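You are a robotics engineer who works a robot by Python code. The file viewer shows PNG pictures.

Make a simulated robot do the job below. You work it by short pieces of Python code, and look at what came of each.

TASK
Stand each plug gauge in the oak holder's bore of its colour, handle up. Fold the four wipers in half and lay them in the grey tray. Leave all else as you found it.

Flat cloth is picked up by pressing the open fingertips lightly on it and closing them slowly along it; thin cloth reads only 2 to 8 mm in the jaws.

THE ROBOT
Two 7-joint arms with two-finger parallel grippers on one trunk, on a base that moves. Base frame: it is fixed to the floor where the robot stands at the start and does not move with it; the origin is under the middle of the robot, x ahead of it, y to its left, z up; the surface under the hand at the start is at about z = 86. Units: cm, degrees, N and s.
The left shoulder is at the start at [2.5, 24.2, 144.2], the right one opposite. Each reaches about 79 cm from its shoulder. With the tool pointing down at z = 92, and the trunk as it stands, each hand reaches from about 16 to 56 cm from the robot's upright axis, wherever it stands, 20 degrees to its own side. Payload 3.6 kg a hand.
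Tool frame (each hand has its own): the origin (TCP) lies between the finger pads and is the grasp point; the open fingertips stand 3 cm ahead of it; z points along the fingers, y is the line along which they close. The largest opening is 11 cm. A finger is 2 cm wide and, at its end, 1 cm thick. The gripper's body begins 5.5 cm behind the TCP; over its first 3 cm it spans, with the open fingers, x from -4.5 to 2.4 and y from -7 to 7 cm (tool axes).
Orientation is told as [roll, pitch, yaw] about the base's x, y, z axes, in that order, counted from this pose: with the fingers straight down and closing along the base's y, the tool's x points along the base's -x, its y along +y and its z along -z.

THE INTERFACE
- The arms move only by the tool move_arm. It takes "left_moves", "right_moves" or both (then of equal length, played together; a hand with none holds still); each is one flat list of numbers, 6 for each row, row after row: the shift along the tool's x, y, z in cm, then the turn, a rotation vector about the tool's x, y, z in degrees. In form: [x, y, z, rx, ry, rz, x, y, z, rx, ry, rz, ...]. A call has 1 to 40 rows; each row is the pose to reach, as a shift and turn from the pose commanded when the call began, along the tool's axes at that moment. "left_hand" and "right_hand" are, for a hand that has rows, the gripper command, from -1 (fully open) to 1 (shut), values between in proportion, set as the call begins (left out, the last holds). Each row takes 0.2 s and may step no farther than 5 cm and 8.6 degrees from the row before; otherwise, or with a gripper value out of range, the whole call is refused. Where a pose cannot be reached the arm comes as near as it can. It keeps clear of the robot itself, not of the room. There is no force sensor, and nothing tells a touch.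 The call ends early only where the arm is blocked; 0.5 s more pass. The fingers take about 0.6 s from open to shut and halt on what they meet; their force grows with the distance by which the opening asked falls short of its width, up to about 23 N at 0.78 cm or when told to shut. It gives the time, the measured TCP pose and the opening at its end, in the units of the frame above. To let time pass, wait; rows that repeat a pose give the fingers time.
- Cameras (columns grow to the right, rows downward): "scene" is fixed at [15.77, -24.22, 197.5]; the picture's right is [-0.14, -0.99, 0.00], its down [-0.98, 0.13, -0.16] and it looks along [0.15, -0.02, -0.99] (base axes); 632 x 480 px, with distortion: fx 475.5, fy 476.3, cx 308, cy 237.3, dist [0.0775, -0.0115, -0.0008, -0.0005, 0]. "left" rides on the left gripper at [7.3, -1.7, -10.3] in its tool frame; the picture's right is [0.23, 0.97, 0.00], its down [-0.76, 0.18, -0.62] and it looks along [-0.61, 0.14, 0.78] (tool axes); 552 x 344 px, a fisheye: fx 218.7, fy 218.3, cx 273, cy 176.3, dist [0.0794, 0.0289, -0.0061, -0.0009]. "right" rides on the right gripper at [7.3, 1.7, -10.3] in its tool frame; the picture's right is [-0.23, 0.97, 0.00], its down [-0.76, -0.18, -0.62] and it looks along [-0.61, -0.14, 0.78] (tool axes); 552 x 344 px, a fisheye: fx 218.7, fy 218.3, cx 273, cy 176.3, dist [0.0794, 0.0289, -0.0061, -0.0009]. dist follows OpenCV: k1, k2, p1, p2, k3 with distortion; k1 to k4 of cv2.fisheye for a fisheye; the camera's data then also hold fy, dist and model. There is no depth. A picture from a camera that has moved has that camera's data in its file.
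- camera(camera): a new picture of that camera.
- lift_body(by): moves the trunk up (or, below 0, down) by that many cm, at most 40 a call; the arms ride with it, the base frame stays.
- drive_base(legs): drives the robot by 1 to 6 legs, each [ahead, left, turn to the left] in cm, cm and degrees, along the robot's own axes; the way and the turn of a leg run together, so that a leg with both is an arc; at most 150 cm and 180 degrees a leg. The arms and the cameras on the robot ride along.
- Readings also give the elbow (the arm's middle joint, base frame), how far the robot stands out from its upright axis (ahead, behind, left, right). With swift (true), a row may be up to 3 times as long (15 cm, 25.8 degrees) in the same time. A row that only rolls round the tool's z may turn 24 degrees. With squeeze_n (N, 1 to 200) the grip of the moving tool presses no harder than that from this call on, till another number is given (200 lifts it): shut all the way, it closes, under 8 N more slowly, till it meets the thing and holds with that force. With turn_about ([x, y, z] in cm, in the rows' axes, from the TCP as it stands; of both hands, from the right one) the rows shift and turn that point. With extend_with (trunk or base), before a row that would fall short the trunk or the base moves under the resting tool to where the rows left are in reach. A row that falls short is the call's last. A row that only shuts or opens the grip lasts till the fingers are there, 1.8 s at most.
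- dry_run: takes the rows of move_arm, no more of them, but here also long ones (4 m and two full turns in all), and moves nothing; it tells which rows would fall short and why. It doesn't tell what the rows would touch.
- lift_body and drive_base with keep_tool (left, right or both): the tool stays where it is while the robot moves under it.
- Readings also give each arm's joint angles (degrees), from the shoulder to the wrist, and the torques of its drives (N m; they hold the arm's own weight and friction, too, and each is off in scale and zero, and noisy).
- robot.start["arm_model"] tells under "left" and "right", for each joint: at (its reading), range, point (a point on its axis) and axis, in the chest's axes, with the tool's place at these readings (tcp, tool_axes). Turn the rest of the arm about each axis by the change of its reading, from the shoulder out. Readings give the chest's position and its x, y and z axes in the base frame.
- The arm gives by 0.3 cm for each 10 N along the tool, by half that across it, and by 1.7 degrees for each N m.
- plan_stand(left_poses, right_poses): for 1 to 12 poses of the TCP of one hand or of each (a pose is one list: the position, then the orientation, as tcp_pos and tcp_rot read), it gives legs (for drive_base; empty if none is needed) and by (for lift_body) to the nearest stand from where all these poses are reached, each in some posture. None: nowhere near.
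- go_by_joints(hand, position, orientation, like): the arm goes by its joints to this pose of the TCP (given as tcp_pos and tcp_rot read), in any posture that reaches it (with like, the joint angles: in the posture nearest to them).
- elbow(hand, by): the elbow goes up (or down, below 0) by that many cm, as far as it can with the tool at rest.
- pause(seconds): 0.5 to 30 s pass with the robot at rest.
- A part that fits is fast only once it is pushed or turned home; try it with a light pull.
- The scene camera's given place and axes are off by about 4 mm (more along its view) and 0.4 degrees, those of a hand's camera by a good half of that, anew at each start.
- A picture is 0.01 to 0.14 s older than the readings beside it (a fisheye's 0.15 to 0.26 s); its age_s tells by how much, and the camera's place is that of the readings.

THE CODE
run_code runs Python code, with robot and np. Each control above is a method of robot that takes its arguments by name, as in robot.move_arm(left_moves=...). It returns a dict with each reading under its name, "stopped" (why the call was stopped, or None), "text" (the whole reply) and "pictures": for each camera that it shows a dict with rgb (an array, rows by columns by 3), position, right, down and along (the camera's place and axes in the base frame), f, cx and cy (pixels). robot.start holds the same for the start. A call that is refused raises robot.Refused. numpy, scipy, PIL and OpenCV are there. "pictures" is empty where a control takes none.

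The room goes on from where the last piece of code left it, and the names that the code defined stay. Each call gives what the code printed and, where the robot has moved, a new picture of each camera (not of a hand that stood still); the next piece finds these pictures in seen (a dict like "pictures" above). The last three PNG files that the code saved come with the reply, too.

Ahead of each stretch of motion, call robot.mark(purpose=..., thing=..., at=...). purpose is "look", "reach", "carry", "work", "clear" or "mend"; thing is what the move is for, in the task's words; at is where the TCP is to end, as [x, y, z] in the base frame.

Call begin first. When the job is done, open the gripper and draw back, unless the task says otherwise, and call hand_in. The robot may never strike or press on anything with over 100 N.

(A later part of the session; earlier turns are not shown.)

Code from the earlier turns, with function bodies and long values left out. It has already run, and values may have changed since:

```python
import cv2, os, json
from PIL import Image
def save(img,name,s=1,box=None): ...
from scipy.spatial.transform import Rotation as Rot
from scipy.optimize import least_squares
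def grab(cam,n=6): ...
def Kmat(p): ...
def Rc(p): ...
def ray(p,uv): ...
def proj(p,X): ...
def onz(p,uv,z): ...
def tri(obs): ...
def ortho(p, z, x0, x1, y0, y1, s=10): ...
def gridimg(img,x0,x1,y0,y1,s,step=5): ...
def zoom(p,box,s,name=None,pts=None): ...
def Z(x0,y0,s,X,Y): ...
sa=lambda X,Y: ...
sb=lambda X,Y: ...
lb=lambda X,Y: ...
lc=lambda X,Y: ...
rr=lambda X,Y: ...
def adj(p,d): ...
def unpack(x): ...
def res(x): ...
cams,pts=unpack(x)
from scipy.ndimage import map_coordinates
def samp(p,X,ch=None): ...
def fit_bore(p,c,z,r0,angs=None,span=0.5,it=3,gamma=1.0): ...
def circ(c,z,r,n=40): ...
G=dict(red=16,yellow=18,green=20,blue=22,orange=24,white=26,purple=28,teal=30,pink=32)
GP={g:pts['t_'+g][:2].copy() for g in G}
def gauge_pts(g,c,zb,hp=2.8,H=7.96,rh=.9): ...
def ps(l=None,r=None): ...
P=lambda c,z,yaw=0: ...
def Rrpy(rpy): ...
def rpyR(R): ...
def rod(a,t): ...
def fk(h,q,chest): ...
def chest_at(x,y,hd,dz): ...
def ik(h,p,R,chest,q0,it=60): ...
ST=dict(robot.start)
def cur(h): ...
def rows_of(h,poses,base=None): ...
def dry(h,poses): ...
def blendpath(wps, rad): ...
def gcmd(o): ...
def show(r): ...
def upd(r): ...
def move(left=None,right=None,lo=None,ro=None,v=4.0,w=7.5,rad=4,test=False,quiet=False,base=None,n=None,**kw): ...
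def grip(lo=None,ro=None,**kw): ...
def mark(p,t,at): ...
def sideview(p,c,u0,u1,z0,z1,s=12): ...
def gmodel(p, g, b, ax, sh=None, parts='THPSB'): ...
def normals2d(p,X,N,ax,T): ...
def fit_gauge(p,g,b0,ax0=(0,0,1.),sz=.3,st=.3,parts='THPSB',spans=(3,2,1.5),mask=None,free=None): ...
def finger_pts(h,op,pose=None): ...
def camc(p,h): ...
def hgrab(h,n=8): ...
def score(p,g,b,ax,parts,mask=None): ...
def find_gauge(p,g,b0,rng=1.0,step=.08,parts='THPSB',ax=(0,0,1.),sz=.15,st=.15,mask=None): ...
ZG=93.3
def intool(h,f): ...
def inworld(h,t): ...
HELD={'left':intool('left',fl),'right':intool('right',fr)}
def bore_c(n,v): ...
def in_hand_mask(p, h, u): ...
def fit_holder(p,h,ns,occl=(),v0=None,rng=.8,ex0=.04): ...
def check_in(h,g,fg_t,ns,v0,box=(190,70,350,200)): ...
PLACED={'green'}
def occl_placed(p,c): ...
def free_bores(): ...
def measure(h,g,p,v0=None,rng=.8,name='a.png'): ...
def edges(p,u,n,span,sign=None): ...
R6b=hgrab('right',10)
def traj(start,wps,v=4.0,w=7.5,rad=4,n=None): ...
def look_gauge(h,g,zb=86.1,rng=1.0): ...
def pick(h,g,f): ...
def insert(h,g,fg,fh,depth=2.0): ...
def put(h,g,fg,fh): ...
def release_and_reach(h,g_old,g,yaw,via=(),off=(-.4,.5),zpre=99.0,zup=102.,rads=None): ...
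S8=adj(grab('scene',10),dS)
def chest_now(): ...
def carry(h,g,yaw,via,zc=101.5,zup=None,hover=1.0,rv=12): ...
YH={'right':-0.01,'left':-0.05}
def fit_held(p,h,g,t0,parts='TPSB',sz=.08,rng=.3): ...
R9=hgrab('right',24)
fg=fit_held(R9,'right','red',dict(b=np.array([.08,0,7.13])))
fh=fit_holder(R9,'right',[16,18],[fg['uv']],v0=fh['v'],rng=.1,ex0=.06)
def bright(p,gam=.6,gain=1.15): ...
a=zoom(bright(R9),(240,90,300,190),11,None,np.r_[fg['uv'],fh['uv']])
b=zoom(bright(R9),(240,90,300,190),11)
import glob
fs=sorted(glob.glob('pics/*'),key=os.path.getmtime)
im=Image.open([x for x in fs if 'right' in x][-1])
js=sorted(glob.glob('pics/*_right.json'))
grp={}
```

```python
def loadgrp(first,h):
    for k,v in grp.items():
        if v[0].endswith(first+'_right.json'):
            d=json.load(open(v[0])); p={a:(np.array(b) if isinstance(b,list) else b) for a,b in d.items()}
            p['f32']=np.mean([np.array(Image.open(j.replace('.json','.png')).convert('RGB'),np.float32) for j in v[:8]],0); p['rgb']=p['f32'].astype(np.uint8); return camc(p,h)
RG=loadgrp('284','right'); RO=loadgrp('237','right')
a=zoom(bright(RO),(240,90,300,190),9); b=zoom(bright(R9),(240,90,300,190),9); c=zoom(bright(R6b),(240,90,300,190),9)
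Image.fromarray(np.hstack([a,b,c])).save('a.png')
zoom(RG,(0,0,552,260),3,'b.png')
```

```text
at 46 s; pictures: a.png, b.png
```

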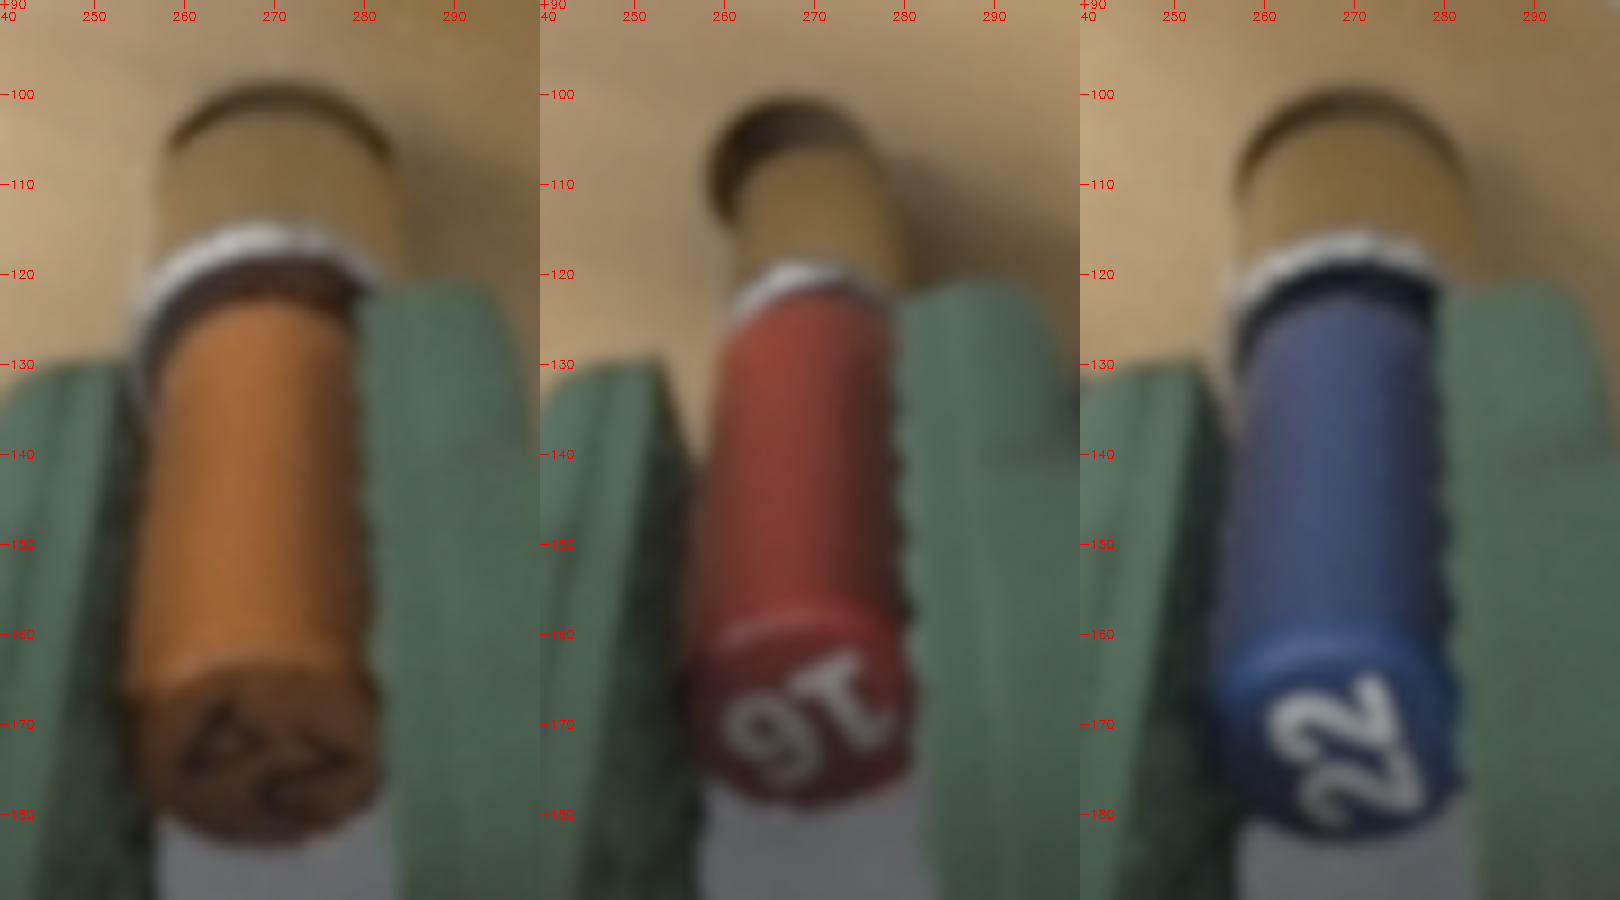

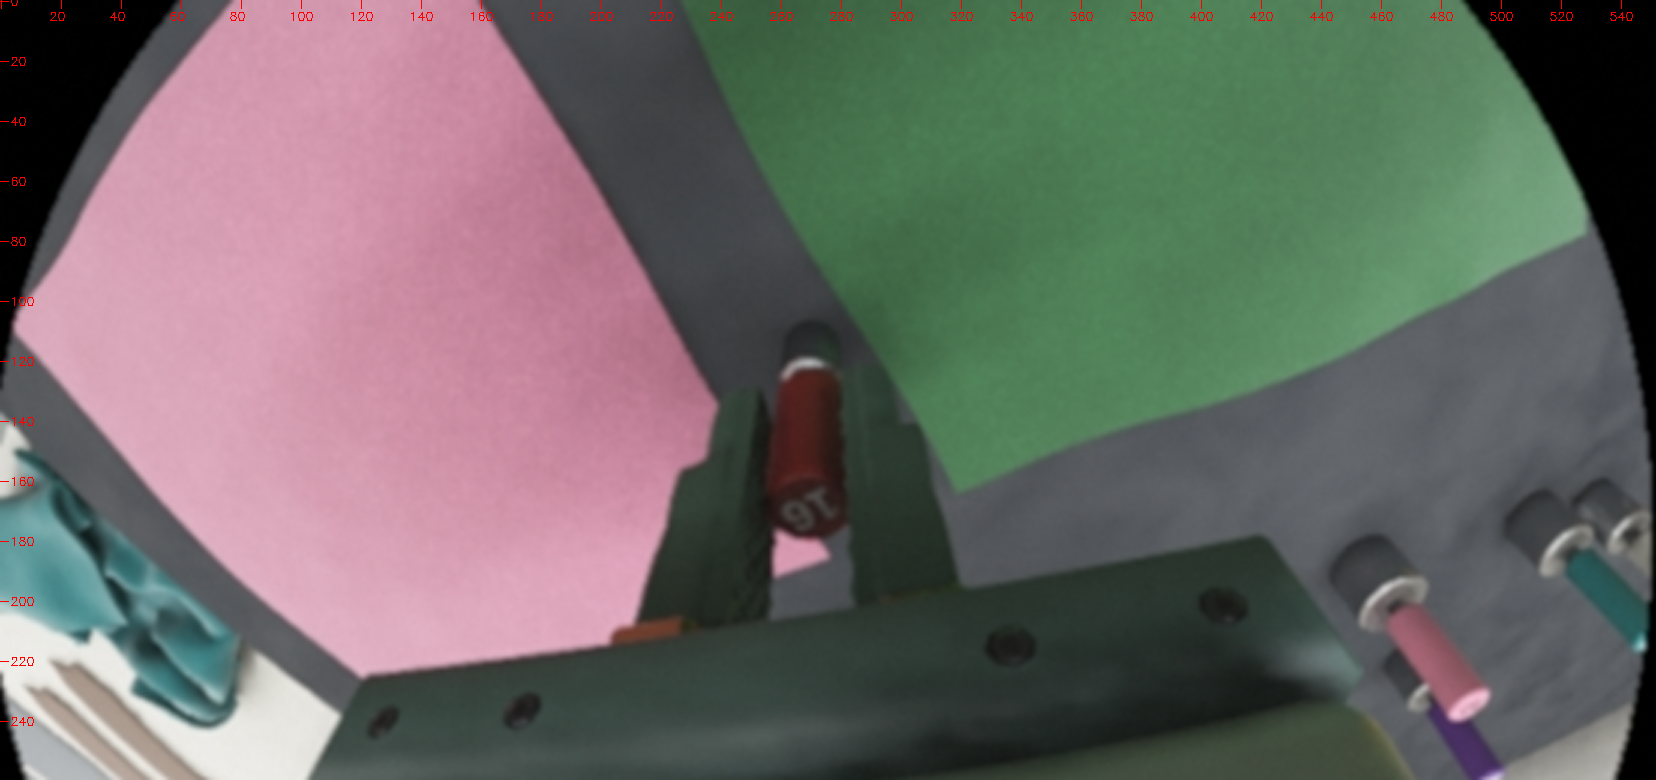

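```python
obs=[(pts['c_pfl'],Z(200,80,7,537,740)),(pts['c_gfr'],Z(200,80,7,834,592)),(pts['c_gfl'],Z(0,0,3,1586,235)),(pts['t_pink'],Z(0,0,3,1468,704)),(pts['t_teal'],Z(0,0,3,1642,646))]
fp=find_gauge(RG,'pink',np.r_[GP['pink']+[.25,.8],86.1],rng=1,sz=.5); print('pink',fp['b'],fp['b'][:2]-GP['pink'],fp['res'])
def pnp(p,obs,sr=.3):
    f=lambda d:np.r_[np.concatenate([(proj(adj(p,d),X)[0]-uv)/.5 for X,uv in obs]),d[3:]/sr]
    s=least_squares(f,np.zeros(6),loss='soft_l1'); return s.x,np.round(s.fun[:-3].reshape(-1,2)*.5,1)
d,e=pnp(RG,obs[:4],.6); print(np.round(d,2),e)
RGa=adj(RG,d); print('true red rel. camera',np.r_[GP['red'],86.1]-RGa['position'])
# gauge bottom in the tool frame, by way of the camera
Rt=Rrpy([0.1,0,-20.0]); pt=np.array([29.09,-55.02,93.29])
bw=RG['position']+Rc(RG)@(Rc(RGa).T@(np.r_[GP['red'],86.1]-RGa['position'])); print(Rt.T@(bw-pt))
for zz in (7.13,7.4,7.7,7.9):
    ff=fit_held(R9,'right','red',dict(b=np.array([.1-(zz-7.13)*.4,0,zz])),sz=.01,rng=.15); print(zz,np.round(ff['v'],2),ff['res'],np.round(fh['c'][16]-ff['b'],2),np.round(proj(R9,ff['b']+8*ff['ax']),1))
zoom(RGa,(240,90,300,190),9,'a.png',proj(RGa,gmodel(RGa,'red',np.r_[GP['red'],86.1],np.array([0,0,1.]))[0]))
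```

```text
pink [ 48.95036335 -40.00561177  86.04787324] [-0.01655916  0.62639432] {'T': (-0.05, 10), 'H': (-0.17, 6), 'P': (-0.01, 16), 'S': (-0.06, 7), 'B': (0.11, 9)}
[-0.32 -0.63  0.32 -0.62 -0.1   0.06] [[-0.1  0.1]
 [ 0.1 -0.1]
 [-0.1 -0. ]
 [ 0.   0. ]]
true red rel. camera [  6.03966541  -4.46980604 -17.90023595]
[-0.02709262 -0.01741778  7.56831731]
7.13 [ 0.09  7.13 -0.08  0.01] {'T': (-0.15, 2), 'P': (0.04, 7), 'B': (-0.08, 7)} [-0.17 -0.23 -0.67] [[267.7 171.6]]
7.4 [-0.02  7.4  -0.21  0.05] {'P': (0.16, 11), 'S': (-0.21, 2), 'B': (-0.12, 7)} [-0.26 -0.31 -0.4 ] [[269.  170.3]]
7.7 [-0.11  7.7  -0.09  0.02] {'T': (-0.42, 3), 'P': (-0.66, 3), 'S': (-0.02, 3), 'B': (-0.04, 7)} [-0.35 -0.32 -0.1 ] [[268.9 168.2]]
7.9 [-0.18  7.9  -0.02  0.01] {'P': (-0.07, 6), 'S': (0.0, 1), 'B': (0.02, 8)} [-0.41 -0.34  0.1 ] [[269. 167.]]
at 46 s; pictures: a.png
```

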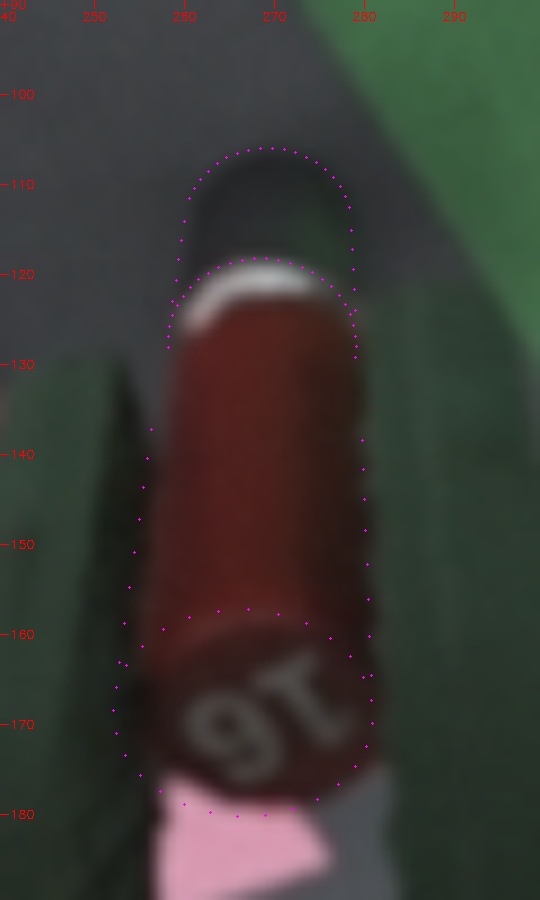

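```python
fg=fit_held(R9,'right','red',dict(b=np.array([-.07,0,7.56])),sz=.01,rng=.1); print(fg['v'],fh['c'][16]-fg['b'])
p0,R=cur('right'); d=fh['c'][16]-fg['b']; b=p0+d; e=b+[0,0,-2.0]; t=intool('right',fg)
poses=[(p0+[d[0]*.7,d[1]*.7,.05],R),(p0+[d[0],d[1],.05],R),(b+[0,0,.05],R),(b+[0,0,-.45],R),(b+[0,0,-1.2],R),(b+[0,0,-1.85],R),(e,R)]
mark('carry','red plug gauge',e)
r=upd(robot.move_arm(right_moves=rows_of('right',poses))); print(r['right_tcp_pos'],e,r['stopped'])
p=hgrab('right',12); f2=fit_held(p,'right','red',t,sz=.2,rng=.1); print(f2['v'],f2['b']-fh['c'][16])
a=zoom(bright(p),(190,70,320,190),6); b_=zoom(bright(R9),(190,70,320,190),6); Image.fromarray(np.hstack([a,b_])).save('a.png')
```

```text
[-0.05627543  7.56025946  0.03241242  0.00890211] [-0.30737794 -0.28735709 -0.23728407]
[51.42, 27.26, 95.3] [51.41262206 27.32264291 95.28271593] None
[-0.11546529  7.59076912  0.0384143  -0.00783693] [ 0.10390277 -0.03578032 -2.01300531]
at 47 s; pictures: scene, right, a.png
```

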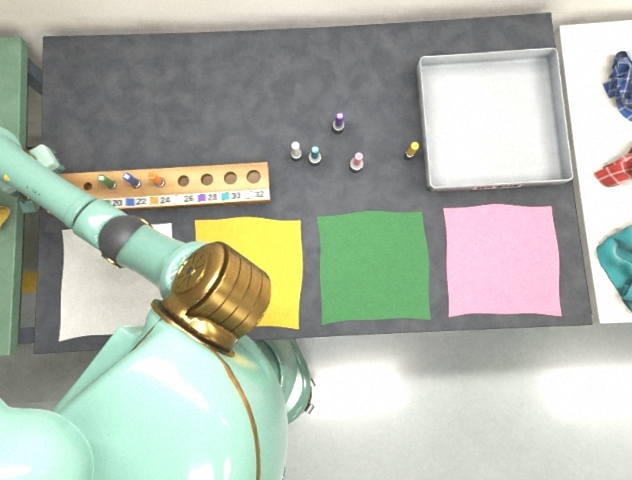

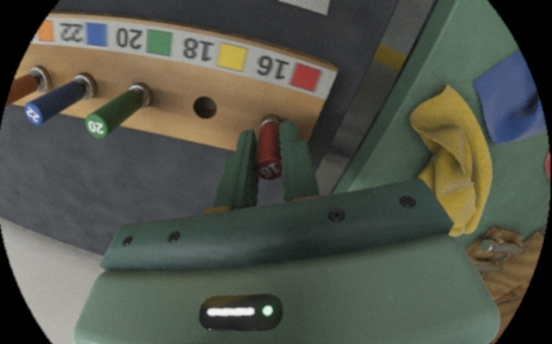

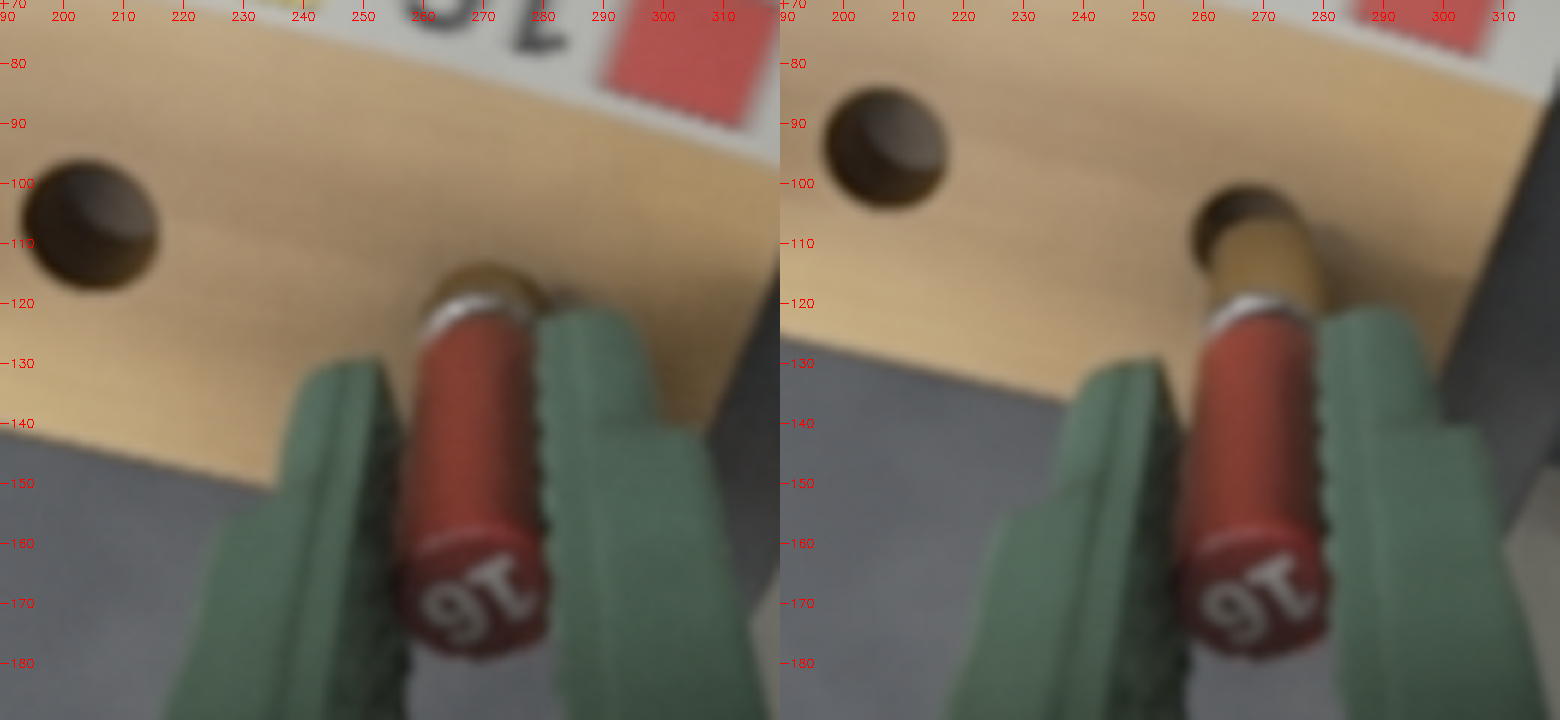

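```python
PLACED.add('red')
RT=loadgrp('134','right')
zoom(RT,(10,90,200,250),8,'a.png'); zoom(S8,(405,35,590,205),8,'b.png')
# camera-to-tool transform, so that saved pictures can be refitted
p0,R=cur('right'); CT={'right':(Rc(p).T@(p0-p['position']),Rc(p).T@R)}
def toolpose(p,h): return p['position']+Rc(p)@CT[h][0],Rc(p)@CT[h][1]
def held_scan(p,h,g):
    p0,R=toolpose(p,h); im=p['f32']; out=[]
    s=lambda U:np.stack([map_coordinates(im[:,:,k],[U[:,1],U[:,0]],order=1,mode='nearest') for k in range(3)],-1)
    for zz in np.arange(6.7,7.9,.04):
        for xx in np.arange(-.4,.41,.025):
            b=p0+R@[xx,YH[h],zz]; ax=-R[:,2]; X,N,T=gmodel(p,g,b,ax,None,'TPB'); u,n=normals2d(p,X,N,ax,T)
            d=s(u+.7*n)-s(u-.7*n); m=np.linalg.norm(d,axis=1); m=np.where((T=='P')&(d.sum(1)>0),0,m)
            far=(T=='T')&(n[:,1]>.7); P_=(T=='P')&(n[:,1]<-.7); B_=(T=='B')&(n[:,1]<-.7)
            out.append((np.sqrt(m[far].mean())*1.5+np.sqrt(m[P_].mean())+np.sqrt(m[B_].mean()),xx,zz))
    return np.round(max(out),3)
print('red',held_scan(R9,'right','red'),'orange',held_scan(RO,'right','orange'),'blue',held_scan(R6b,'right','blue'),'red grip',held_scan(RG,'right','red'))
```

```text
red [18.784 -0.15   7.7  ] orange [20.565  0.     7.14 ] blue [18.967  0.05   7.1  ] red grip [26.262 -0.2    7.82 ]
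at 47 s; pictures: a.png, b.png
```

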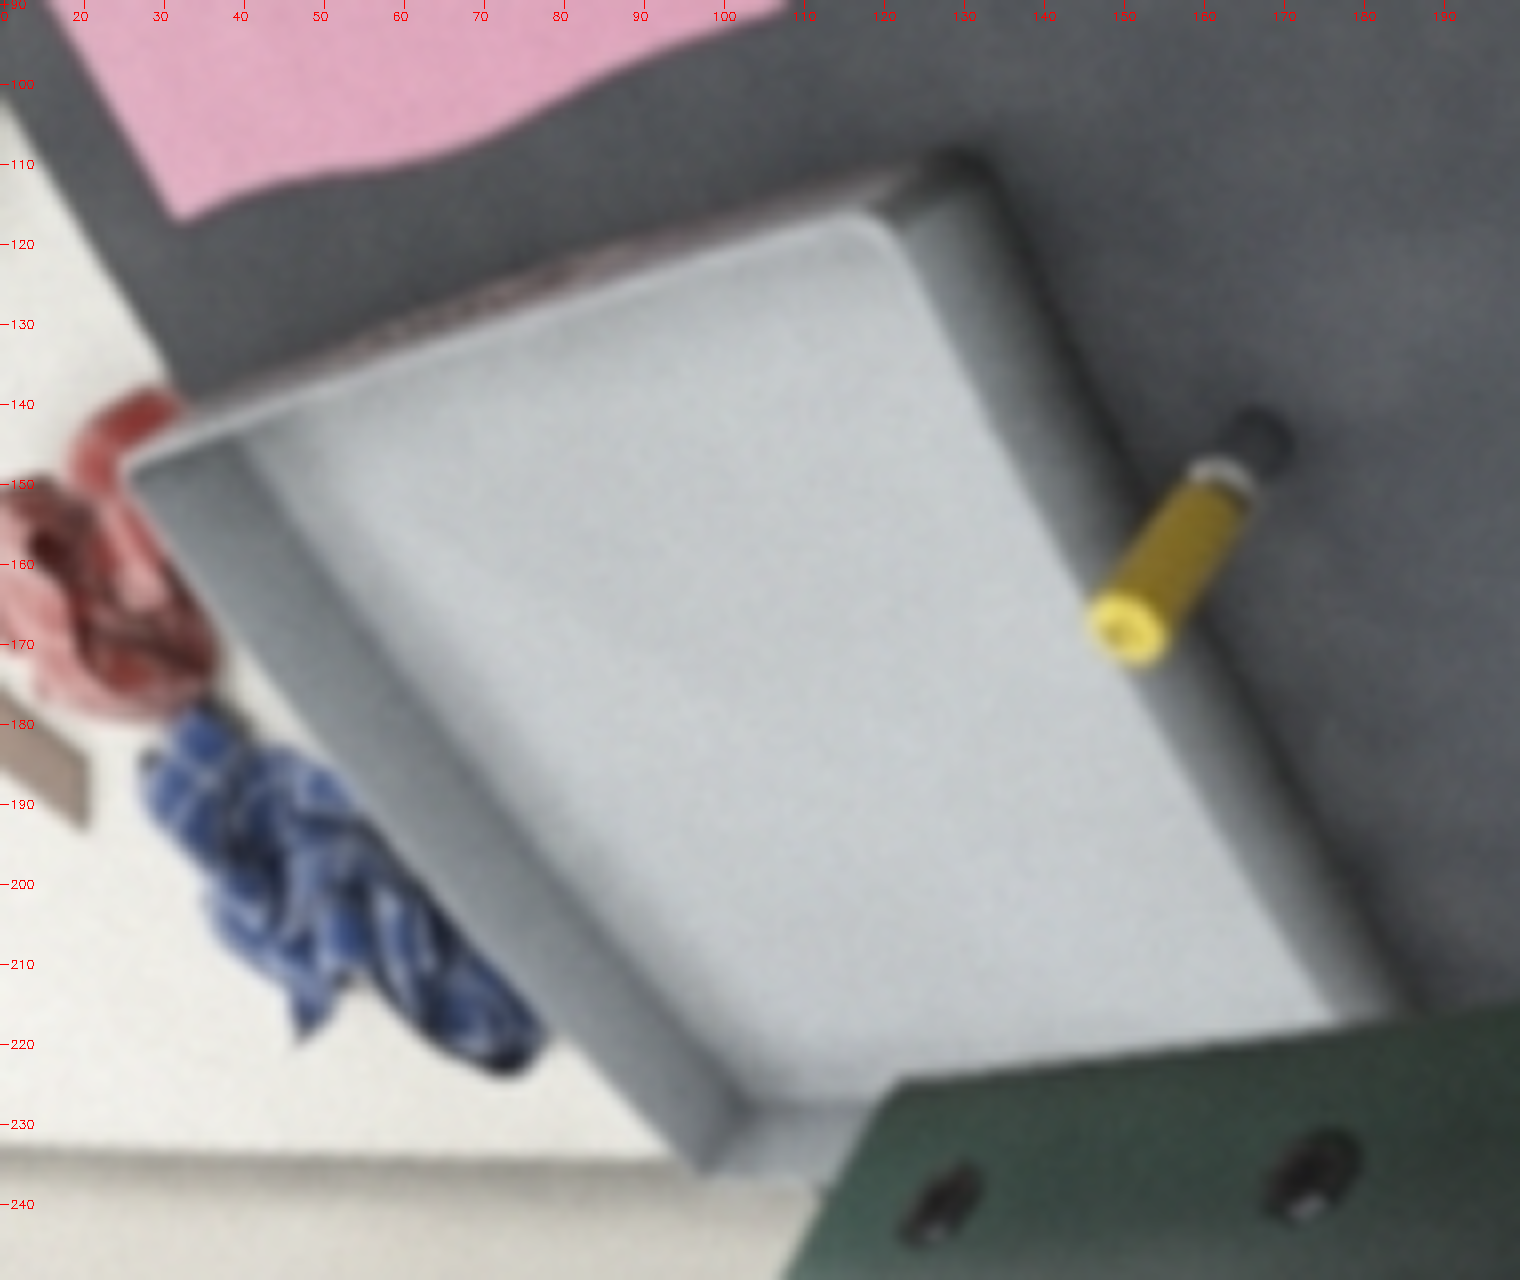

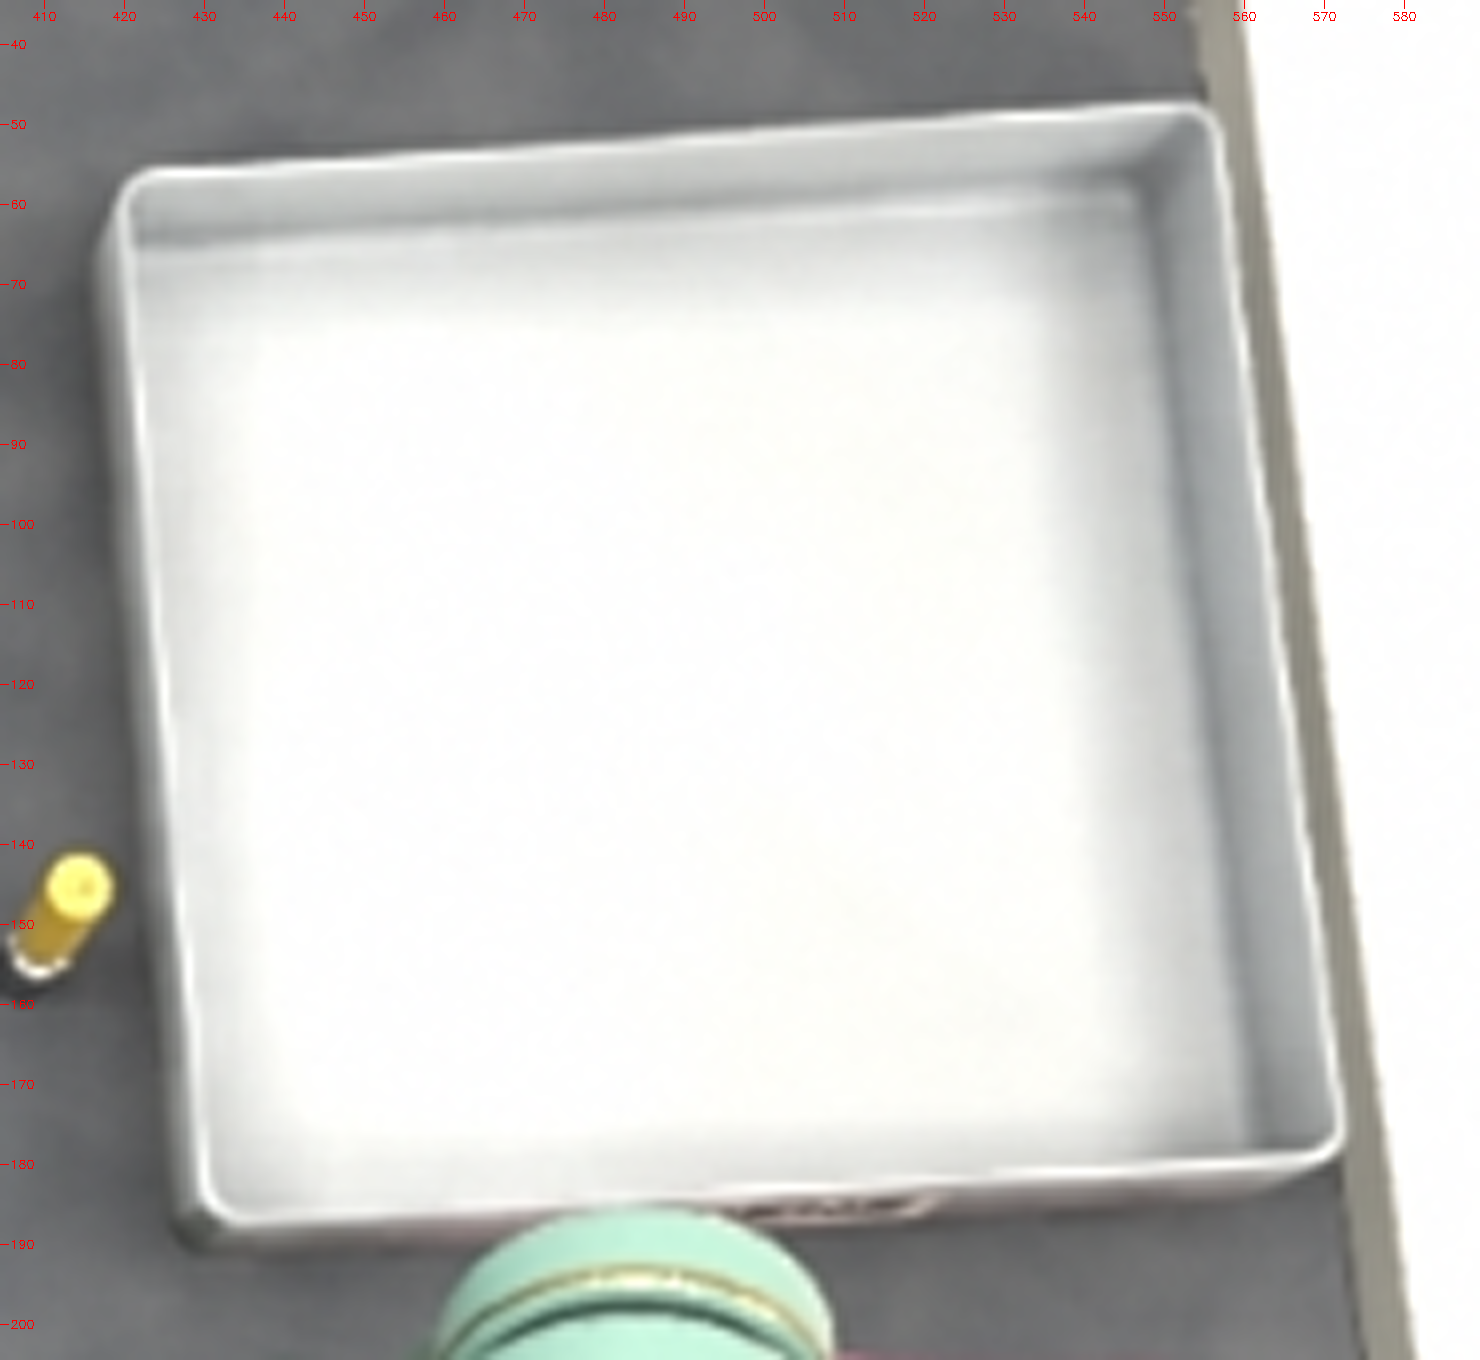

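```python
sT=lambda X,Y:Z(405,35,8,X,Y); rT=lambda X,Y:Z(10,90,8,X,Y)
for nm,a,b in (('nl',sT(213,1211),rT(876,217)),('nr',sT(1331,1150),rT(128,470)),('fr',sT(1208,111),rT(700,1171)),('fr floor',sT(1140,197),rT(748,1103))):
    X,e=tri([(S8,a),(RT,b)]); print(nm,np.round(X,2),e)
for zz in (92,92.5):
    print(zz,[np.round(onz(S8,sT(*c),zz)[:2],1) for c in ((204,1221),(1343,1157),(1215,104),(121,176))])
r=release_and_reach('right','red','yellow',80,via=[([53,5,103],[0,0,35]),([55,-25,103],[0,0,55])],off=(0,.7),zup=102.5)
f=look_gauge('right','yellow',zb=85.9)
```

```text
nl [ 40.62 -56.76  90.04] [array([0. , 0.6]), array([0.2, 0.7])]
nr [ 37.89 -88.15  90.11] [array([-0. ,  0.5]), array([0.2, 0.4])]
fr [ 69.26 -91.12  90.19] [array([0.3, 0.6]), array([0.4, 0.3])]
fr floor [ 68.78 -90.51  87.02] [array([-0.3, -0.6]), array([-0.4, -0.4])]
92 [array([ 40. , -55.9]), array([ 37.4, -87.3]), array([ 68.7, -90.2]), array([ 71.4, -58.8])]
92.5 [array([ 39.9, -55.7]), array([ 37.3, -87. ]), array([ 68.4, -89.9]), array([ 71.1, -58.6])]
t=53.1 stopped: None
  left [1.07, 39.84, 99.03] [0.0, 0.0, 47.4] open 3.74 q [45.5, 62.7, -73.6, 127.8, 88.2, -98.9, 94.5] el [-26.8, 45.71, 123.38]
  right [49.44, -52.93, 99.09] [0.1, 0.0, 79.8] open 3.84 q [-16.1, 33.8, 96.2, 72.8, 143.6, 137.4, 5.1] el [29.3, -33.0, 112.18]
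yellow [ 49.57 -52.88  85.83] vs scene [-0.02  0.59] [-0.03 -0.01] {'T': (0.06, 6), 'H': (-0.03, 12), 'P': (0.02, 10), 'B': (-0.06, 10)}
at 53 s; pictures: scene, right, a.png
```

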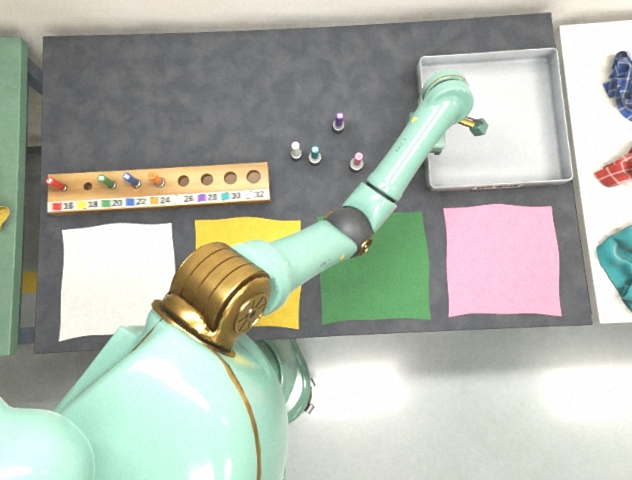

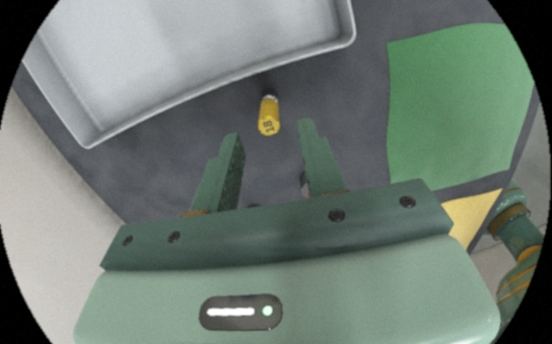

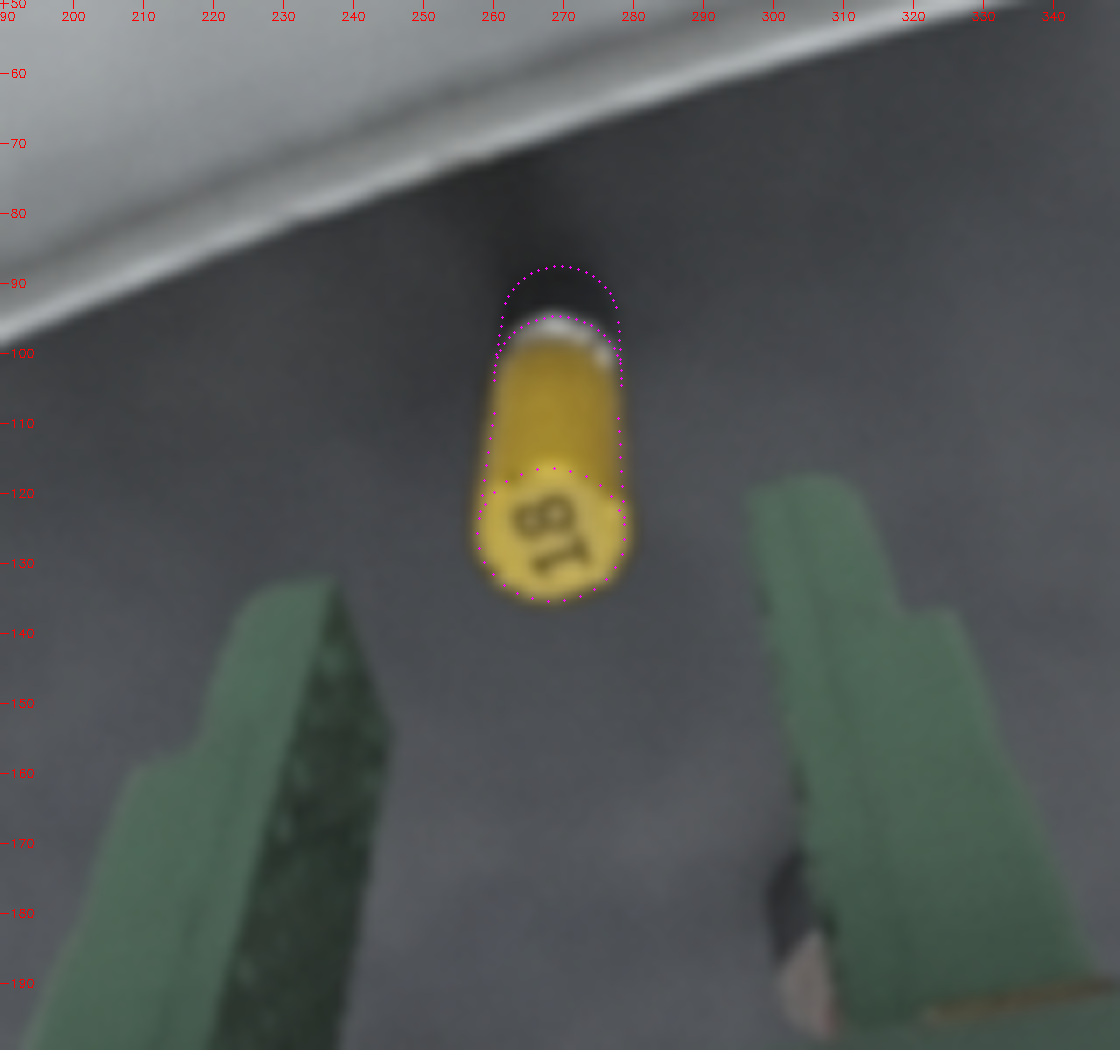

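```python
import inspect
def fit_holder(p,h,ns,occl=(),v0=None,rng=.8,ex0=.06,sz=.07):
    A=np.radians(np.arange(0,360,6)); Nn=np.c_[np.cos(A),np.sin(A),0*A]
    def model(v): return np.concatenate([bore_c(n,v)+(n/20+ex0+v[4])*Nn for n in ns])
    N=np.tile(Nn,(len(ns),1)); T=np.array(['R']*len(N)); idn=np.repeat(ns,len(A)); v=np.array(v0,float); v[4:]=0; vp=v.copy()
    def vis(u):
        ok=in_hand_mask(p,h,u)
        for uv in occl:
            hull=cv2.convexHull(uv.astype(np.float32)); ok&=np.array([cv2.pointPolygonTest(hull,(float(a),float(b)),True)<-1.5 for a,b in u])
        return ok
    gray=p['f32'][:,:,:2].mean(2); best=(-1e9,v); u,n=normals2d(p,model(v),N,np.array([0,0,1.]),T)
    ok0=in_hand_mask(p,h,u); M=np.ones(gray.shape,np.uint8)
    for uv in occl: cv2.fillConvexPoly(M,np.round(cv2.convexHull(uv.astype(np.float32))).astype(np.int32),0)
    M=cv2.erode(M,np.ones((3,3),np.uint8)).astype(float)
    for dx in np.arange(-rng,rng+.01,.05):
        for dy in np.arange(-rng,rng+.01,.05):
            w=v.copy(); w[:2]+=[dx,dy]; U=proj(p,model(w))[ok0]
            s=(np.clip(map_coordinates(gray,(U+n[ok0]).T[::-1],order=1)-map_coordinates(gray,(U-n[ok0]).T[::-1],order=1),-10,40)*map_coordinates(M,U.T[::-1],order=0)).sum()
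            if s>best[0]: best=(s,w)
    v=best[1]; c0=p['position']
    XX=lambda v:(model(v)-c0)@Rot.from_rotvec(np.radians([v[5],v[6],0])).as_matrix().T+c0
    for span in (2.,1.5,1.25):
        u,n=normals2d(p,XX(v),N,np.array([0,0,1.]),T); E,m=edges(p,u,n,span,np.ones(len(u))); w=np.clip(m/.03,0,1)*vis(u)
        v=least_squares(lambda v:np.r_[w*((proj(p,XX(v))-E)*n).sum(1)/.7,(v[2]-vp[2])/sz,(v[3]-vp[3])/.2,v[4]/.008,v[5:]/.1],v,loss='soft_l1').x
    rr_=((proj(p,XX(v))-E)*n).sum(1); Rr=Rot.from_rotvec(np.radians([v[5],v[6],0])).as_matrix()
    return dict(v=v,c={k:(bore_c(k,v)-c0)@Rr.T+c0 for k in range(16,34,2)},up=Rr[:,2],uv=proj(p,XX(v))[w>.3],rms={k:(round(float(np.sqrt(np.mean(rr_[(idn==k)&(w>.3)]**2))),2),int(((idn==k)&(w>.3)).sum())) for k in ns if ((idn==k)&(w>.3)).any()})
def held(p,h,g):
    s,xx,zz=held_scan(p,h,g); f=fit_held(p,h,g,dict(b=np.array([xx,0,zz])),sz=.03,rng=.03); print('in hand: scan',xx,zz,'fit',np.round(f['v'],2),f['res']); return f
def pick(h,g,f,zg=ZG):
    p0,R=cur(h); yaw=rpyR(R)[2]; c=f['b'][:2]
    mark('reach',g+' plug gauge',np.r_[c,zg])
    move(**{h:[(np.r_[c,96.8],[0,0,yaw]),(np.r_[c,zg],[0,0,yaw])]},v=2.6,rad=1.5,quiet=True)
    r=upd(robot.move_arm(**{h+'_moves':[0.]*6,h+'_hand':1},squeeze_n=15)); print('opening',r[h+'_opening']); assert 1.4<r[h+'_opening']<1.9
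    p=hgrab(h,12); ff=held(p,h,g); HELD[h]=intool(h,ff); zoom(bright(p),(220,85,320,200),7,'b.png',ff['uv'])
def measure(h,g,p,v0=None,rng=.8,name='a.png'):
    fg=held(p,h,g); c0={n:bore_c(n,v0) for n in range(16,34,2)}
    fh=fit_holder(p,h,free_bores(),[fg['uv']]+occl_placed(p,c0),v0=v0,rng=rng)
    print('holder',np.round(fh['v'],2),fh['rms']); print('bore - plug',np.round(fh['c'][G[g]]-fg['b'],3))
    zoom(bright(p),(190,60,350,200),8,name,np.r_[fg['uv'],fh['uv']]); return fg,fh
def put(h,g,fg,fh):
    t=intool(h,fg); insert(h,g,fg,fh)
    p=hgrab(h,10); f=fit_held(p,h,g,t,sz=.2,rng=.1); b,_=inworld(h,t)
    print('slip',np.round(f['b']-b,2),'gauge-bore',np.round(f['b']-fh['c'][G[g]],2)); zoom(bright(p),(190,70,350,200),6,'c.png')
    ok=np.abs(f['b']-b).max()<.2 and (f['b']-fh['c'][G[g]])[2]<-1.75
    if ok: PLACED.add(g)
    return ok
pick('right','yellow',f,93.1)
V0=np.array([-.5,.48,.17,-.18,0,0,0])
fg,fh=carry('right','yellow',35,[([54,-38,105.5],[0,0,70]),([56,-15,105.5],[0,0,55]),([56.5,14,103],[0,0,38])],zc=102,zup=103,hover=1.25)
```

```text
opening 1.66
in hand: scan -0.225 7.38 fit [-0.21  7.38 -0.01  0.02] {'T': (-0.05, 1), 'P': (0.05, 11), 'S': (-0.08, 5), 'B': (0.03, 7)}
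t=62.0 stopped: None
  left [1.09, 39.87, 99.02] [0.0, 0.0, 47.4] open 3.74 q [45.5, 62.6, -73.6, 127.8, 88.2, -98.9, 94.5] el [-26.78, 45.7, 123.49]
  right [50.8, 21.98, 98.4] [0.4, 0.1, 35.2] open 1.66 q [34.5, 1.5, -4.6, 78.1, 128.9, 142.1, 141.4] el [33.39, -0.1, 110.31]
in hand: scan -0.3 7.42 fit [-0.28  7.42 -0.17 -0.01] {'T': (0.24, 4), 'P': (0.17, 10), 'S': (0.22, 1), 'B': (-0.09, 11)}
holder [-0.42  0.43  0.2  -0.17 -0.   -0.01 -0.  ] {18: (0.13, 23), 26: (0.1, 16)}
bore - plug [ 0.173 -0.254 -1.277]
at 62 s; pictures: scene, right, b.png, a.png
```

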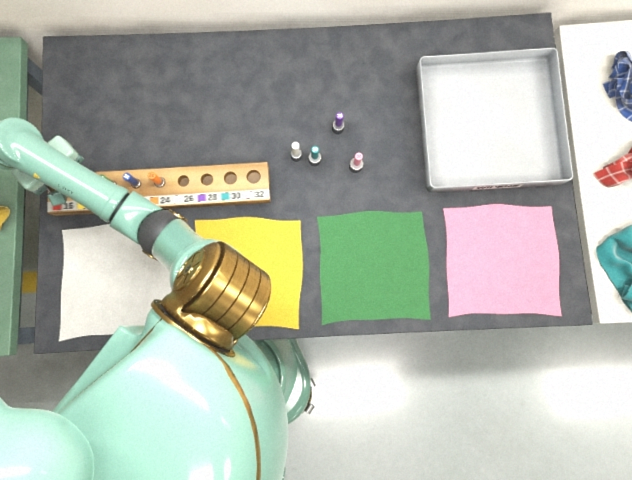

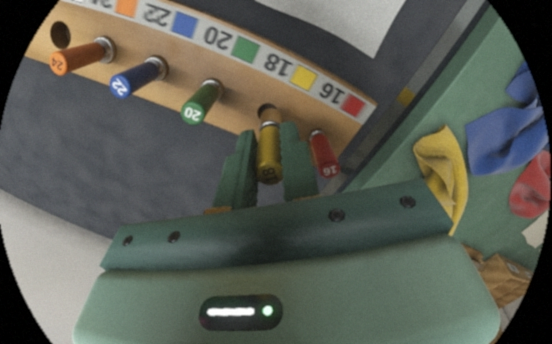

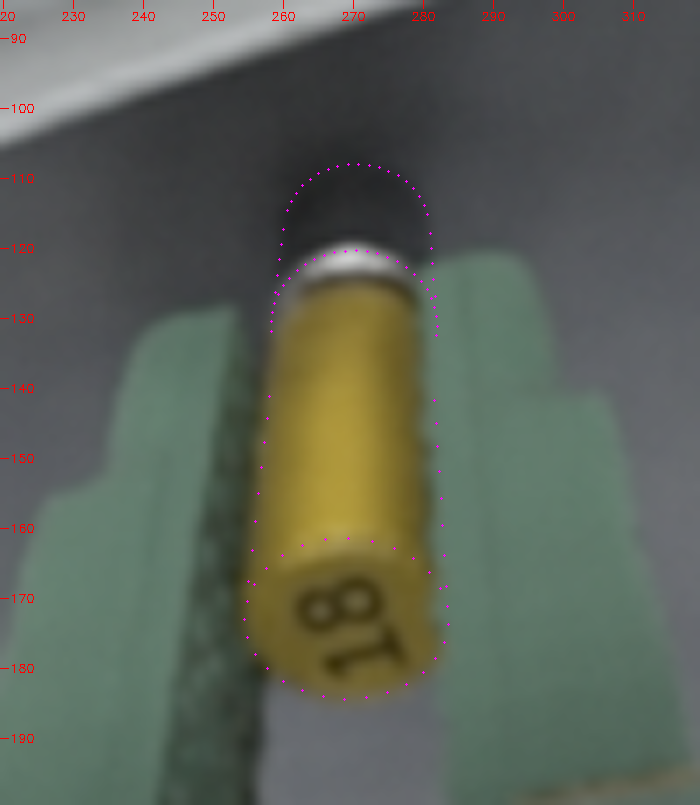

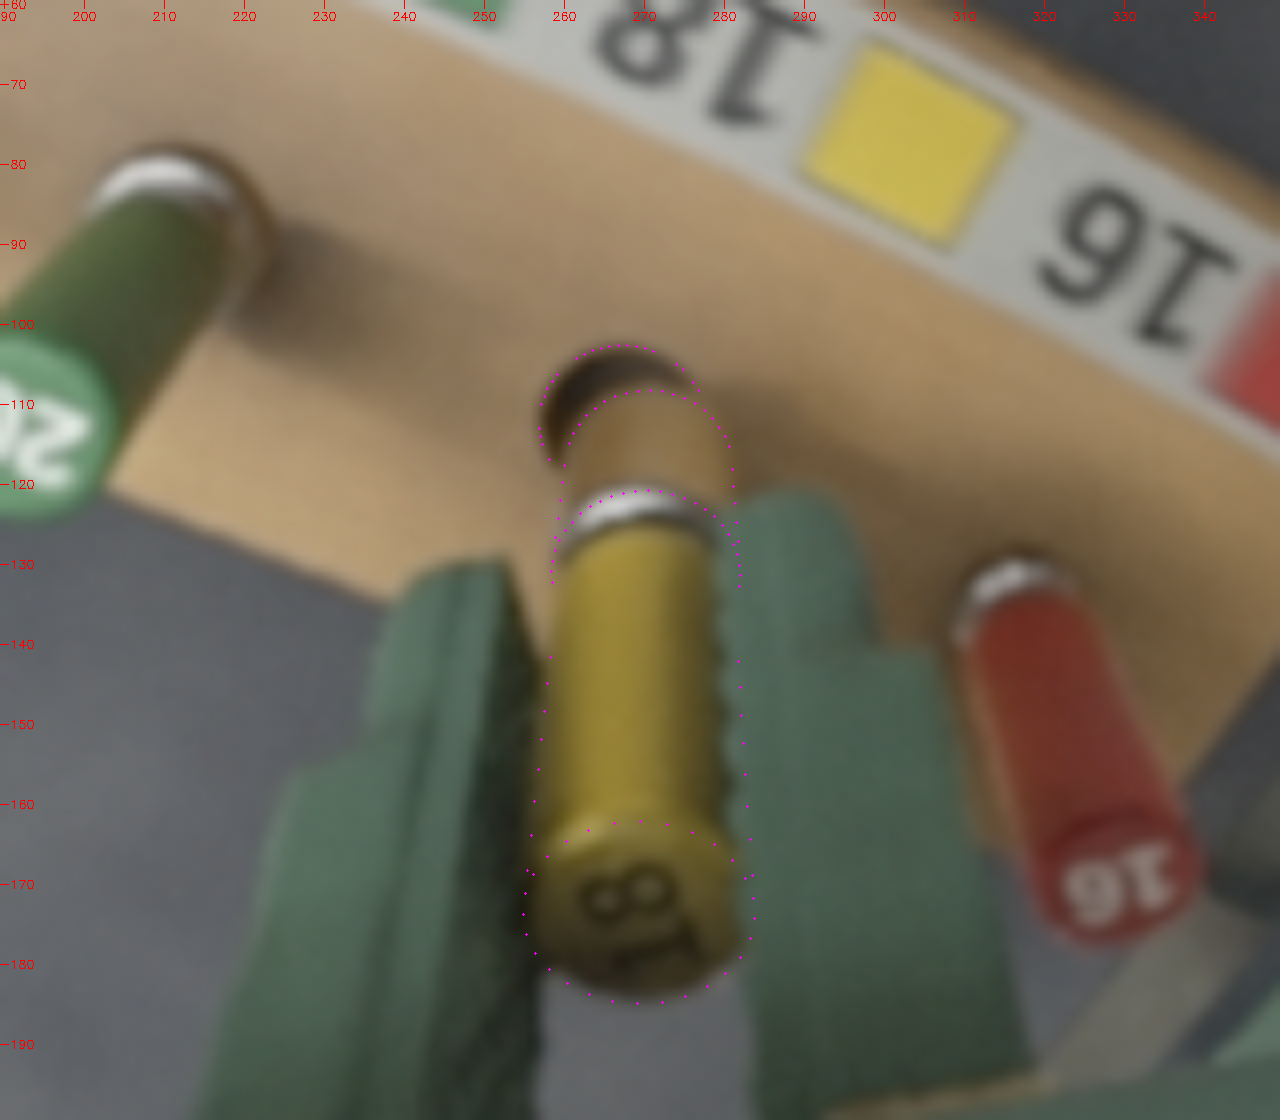

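```python
ok=put('right','yellow',fg,fh); print(ok)
if ok:
    r=release_and_reach('right','yellow','white',40,off=(-.1,.6),zup=103)
    f=look_gauge('right','white',zb=86.0)
```

```text
corr [ 0.173 -0.254 -1.277]
at [50.99, 21.78, 95.16] aim [50.97 21.73 95.12] None
slip [ 0.03  0.03 -0.05] gauge-bore [ 0.06  0.11 -2.01]
True
t=68.1 stopped: None
  left [1.08, 39.84, 99.03] [0.0, 0.0, 47.4] open 3.74 q [45.4, 62.6, -73.6, 127.7, 88.1, -98.9, 94.5] el [-26.8, 45.72, 123.49]
  right [53.21, -26.44, 98.91] [0.2, -0.1, 39.9] open 3.74 q [-17.9, 24.5, 54.2, 109.5, 152.8, 149.0, 89.4] el [25.9, -29.8, 108.9]
white [ 53.26 -26.19  85.97] vs scene [-0.17  0.64] [-0.01 -0.01] {'T': (0.01, 13), 'H': (0.0, 5), 'P': (-0.03, 13), 'S': (-0.14, 1), 'B': (0.04, 12)}
at 68 s; pictures: scene, right, c.png, a.png
```

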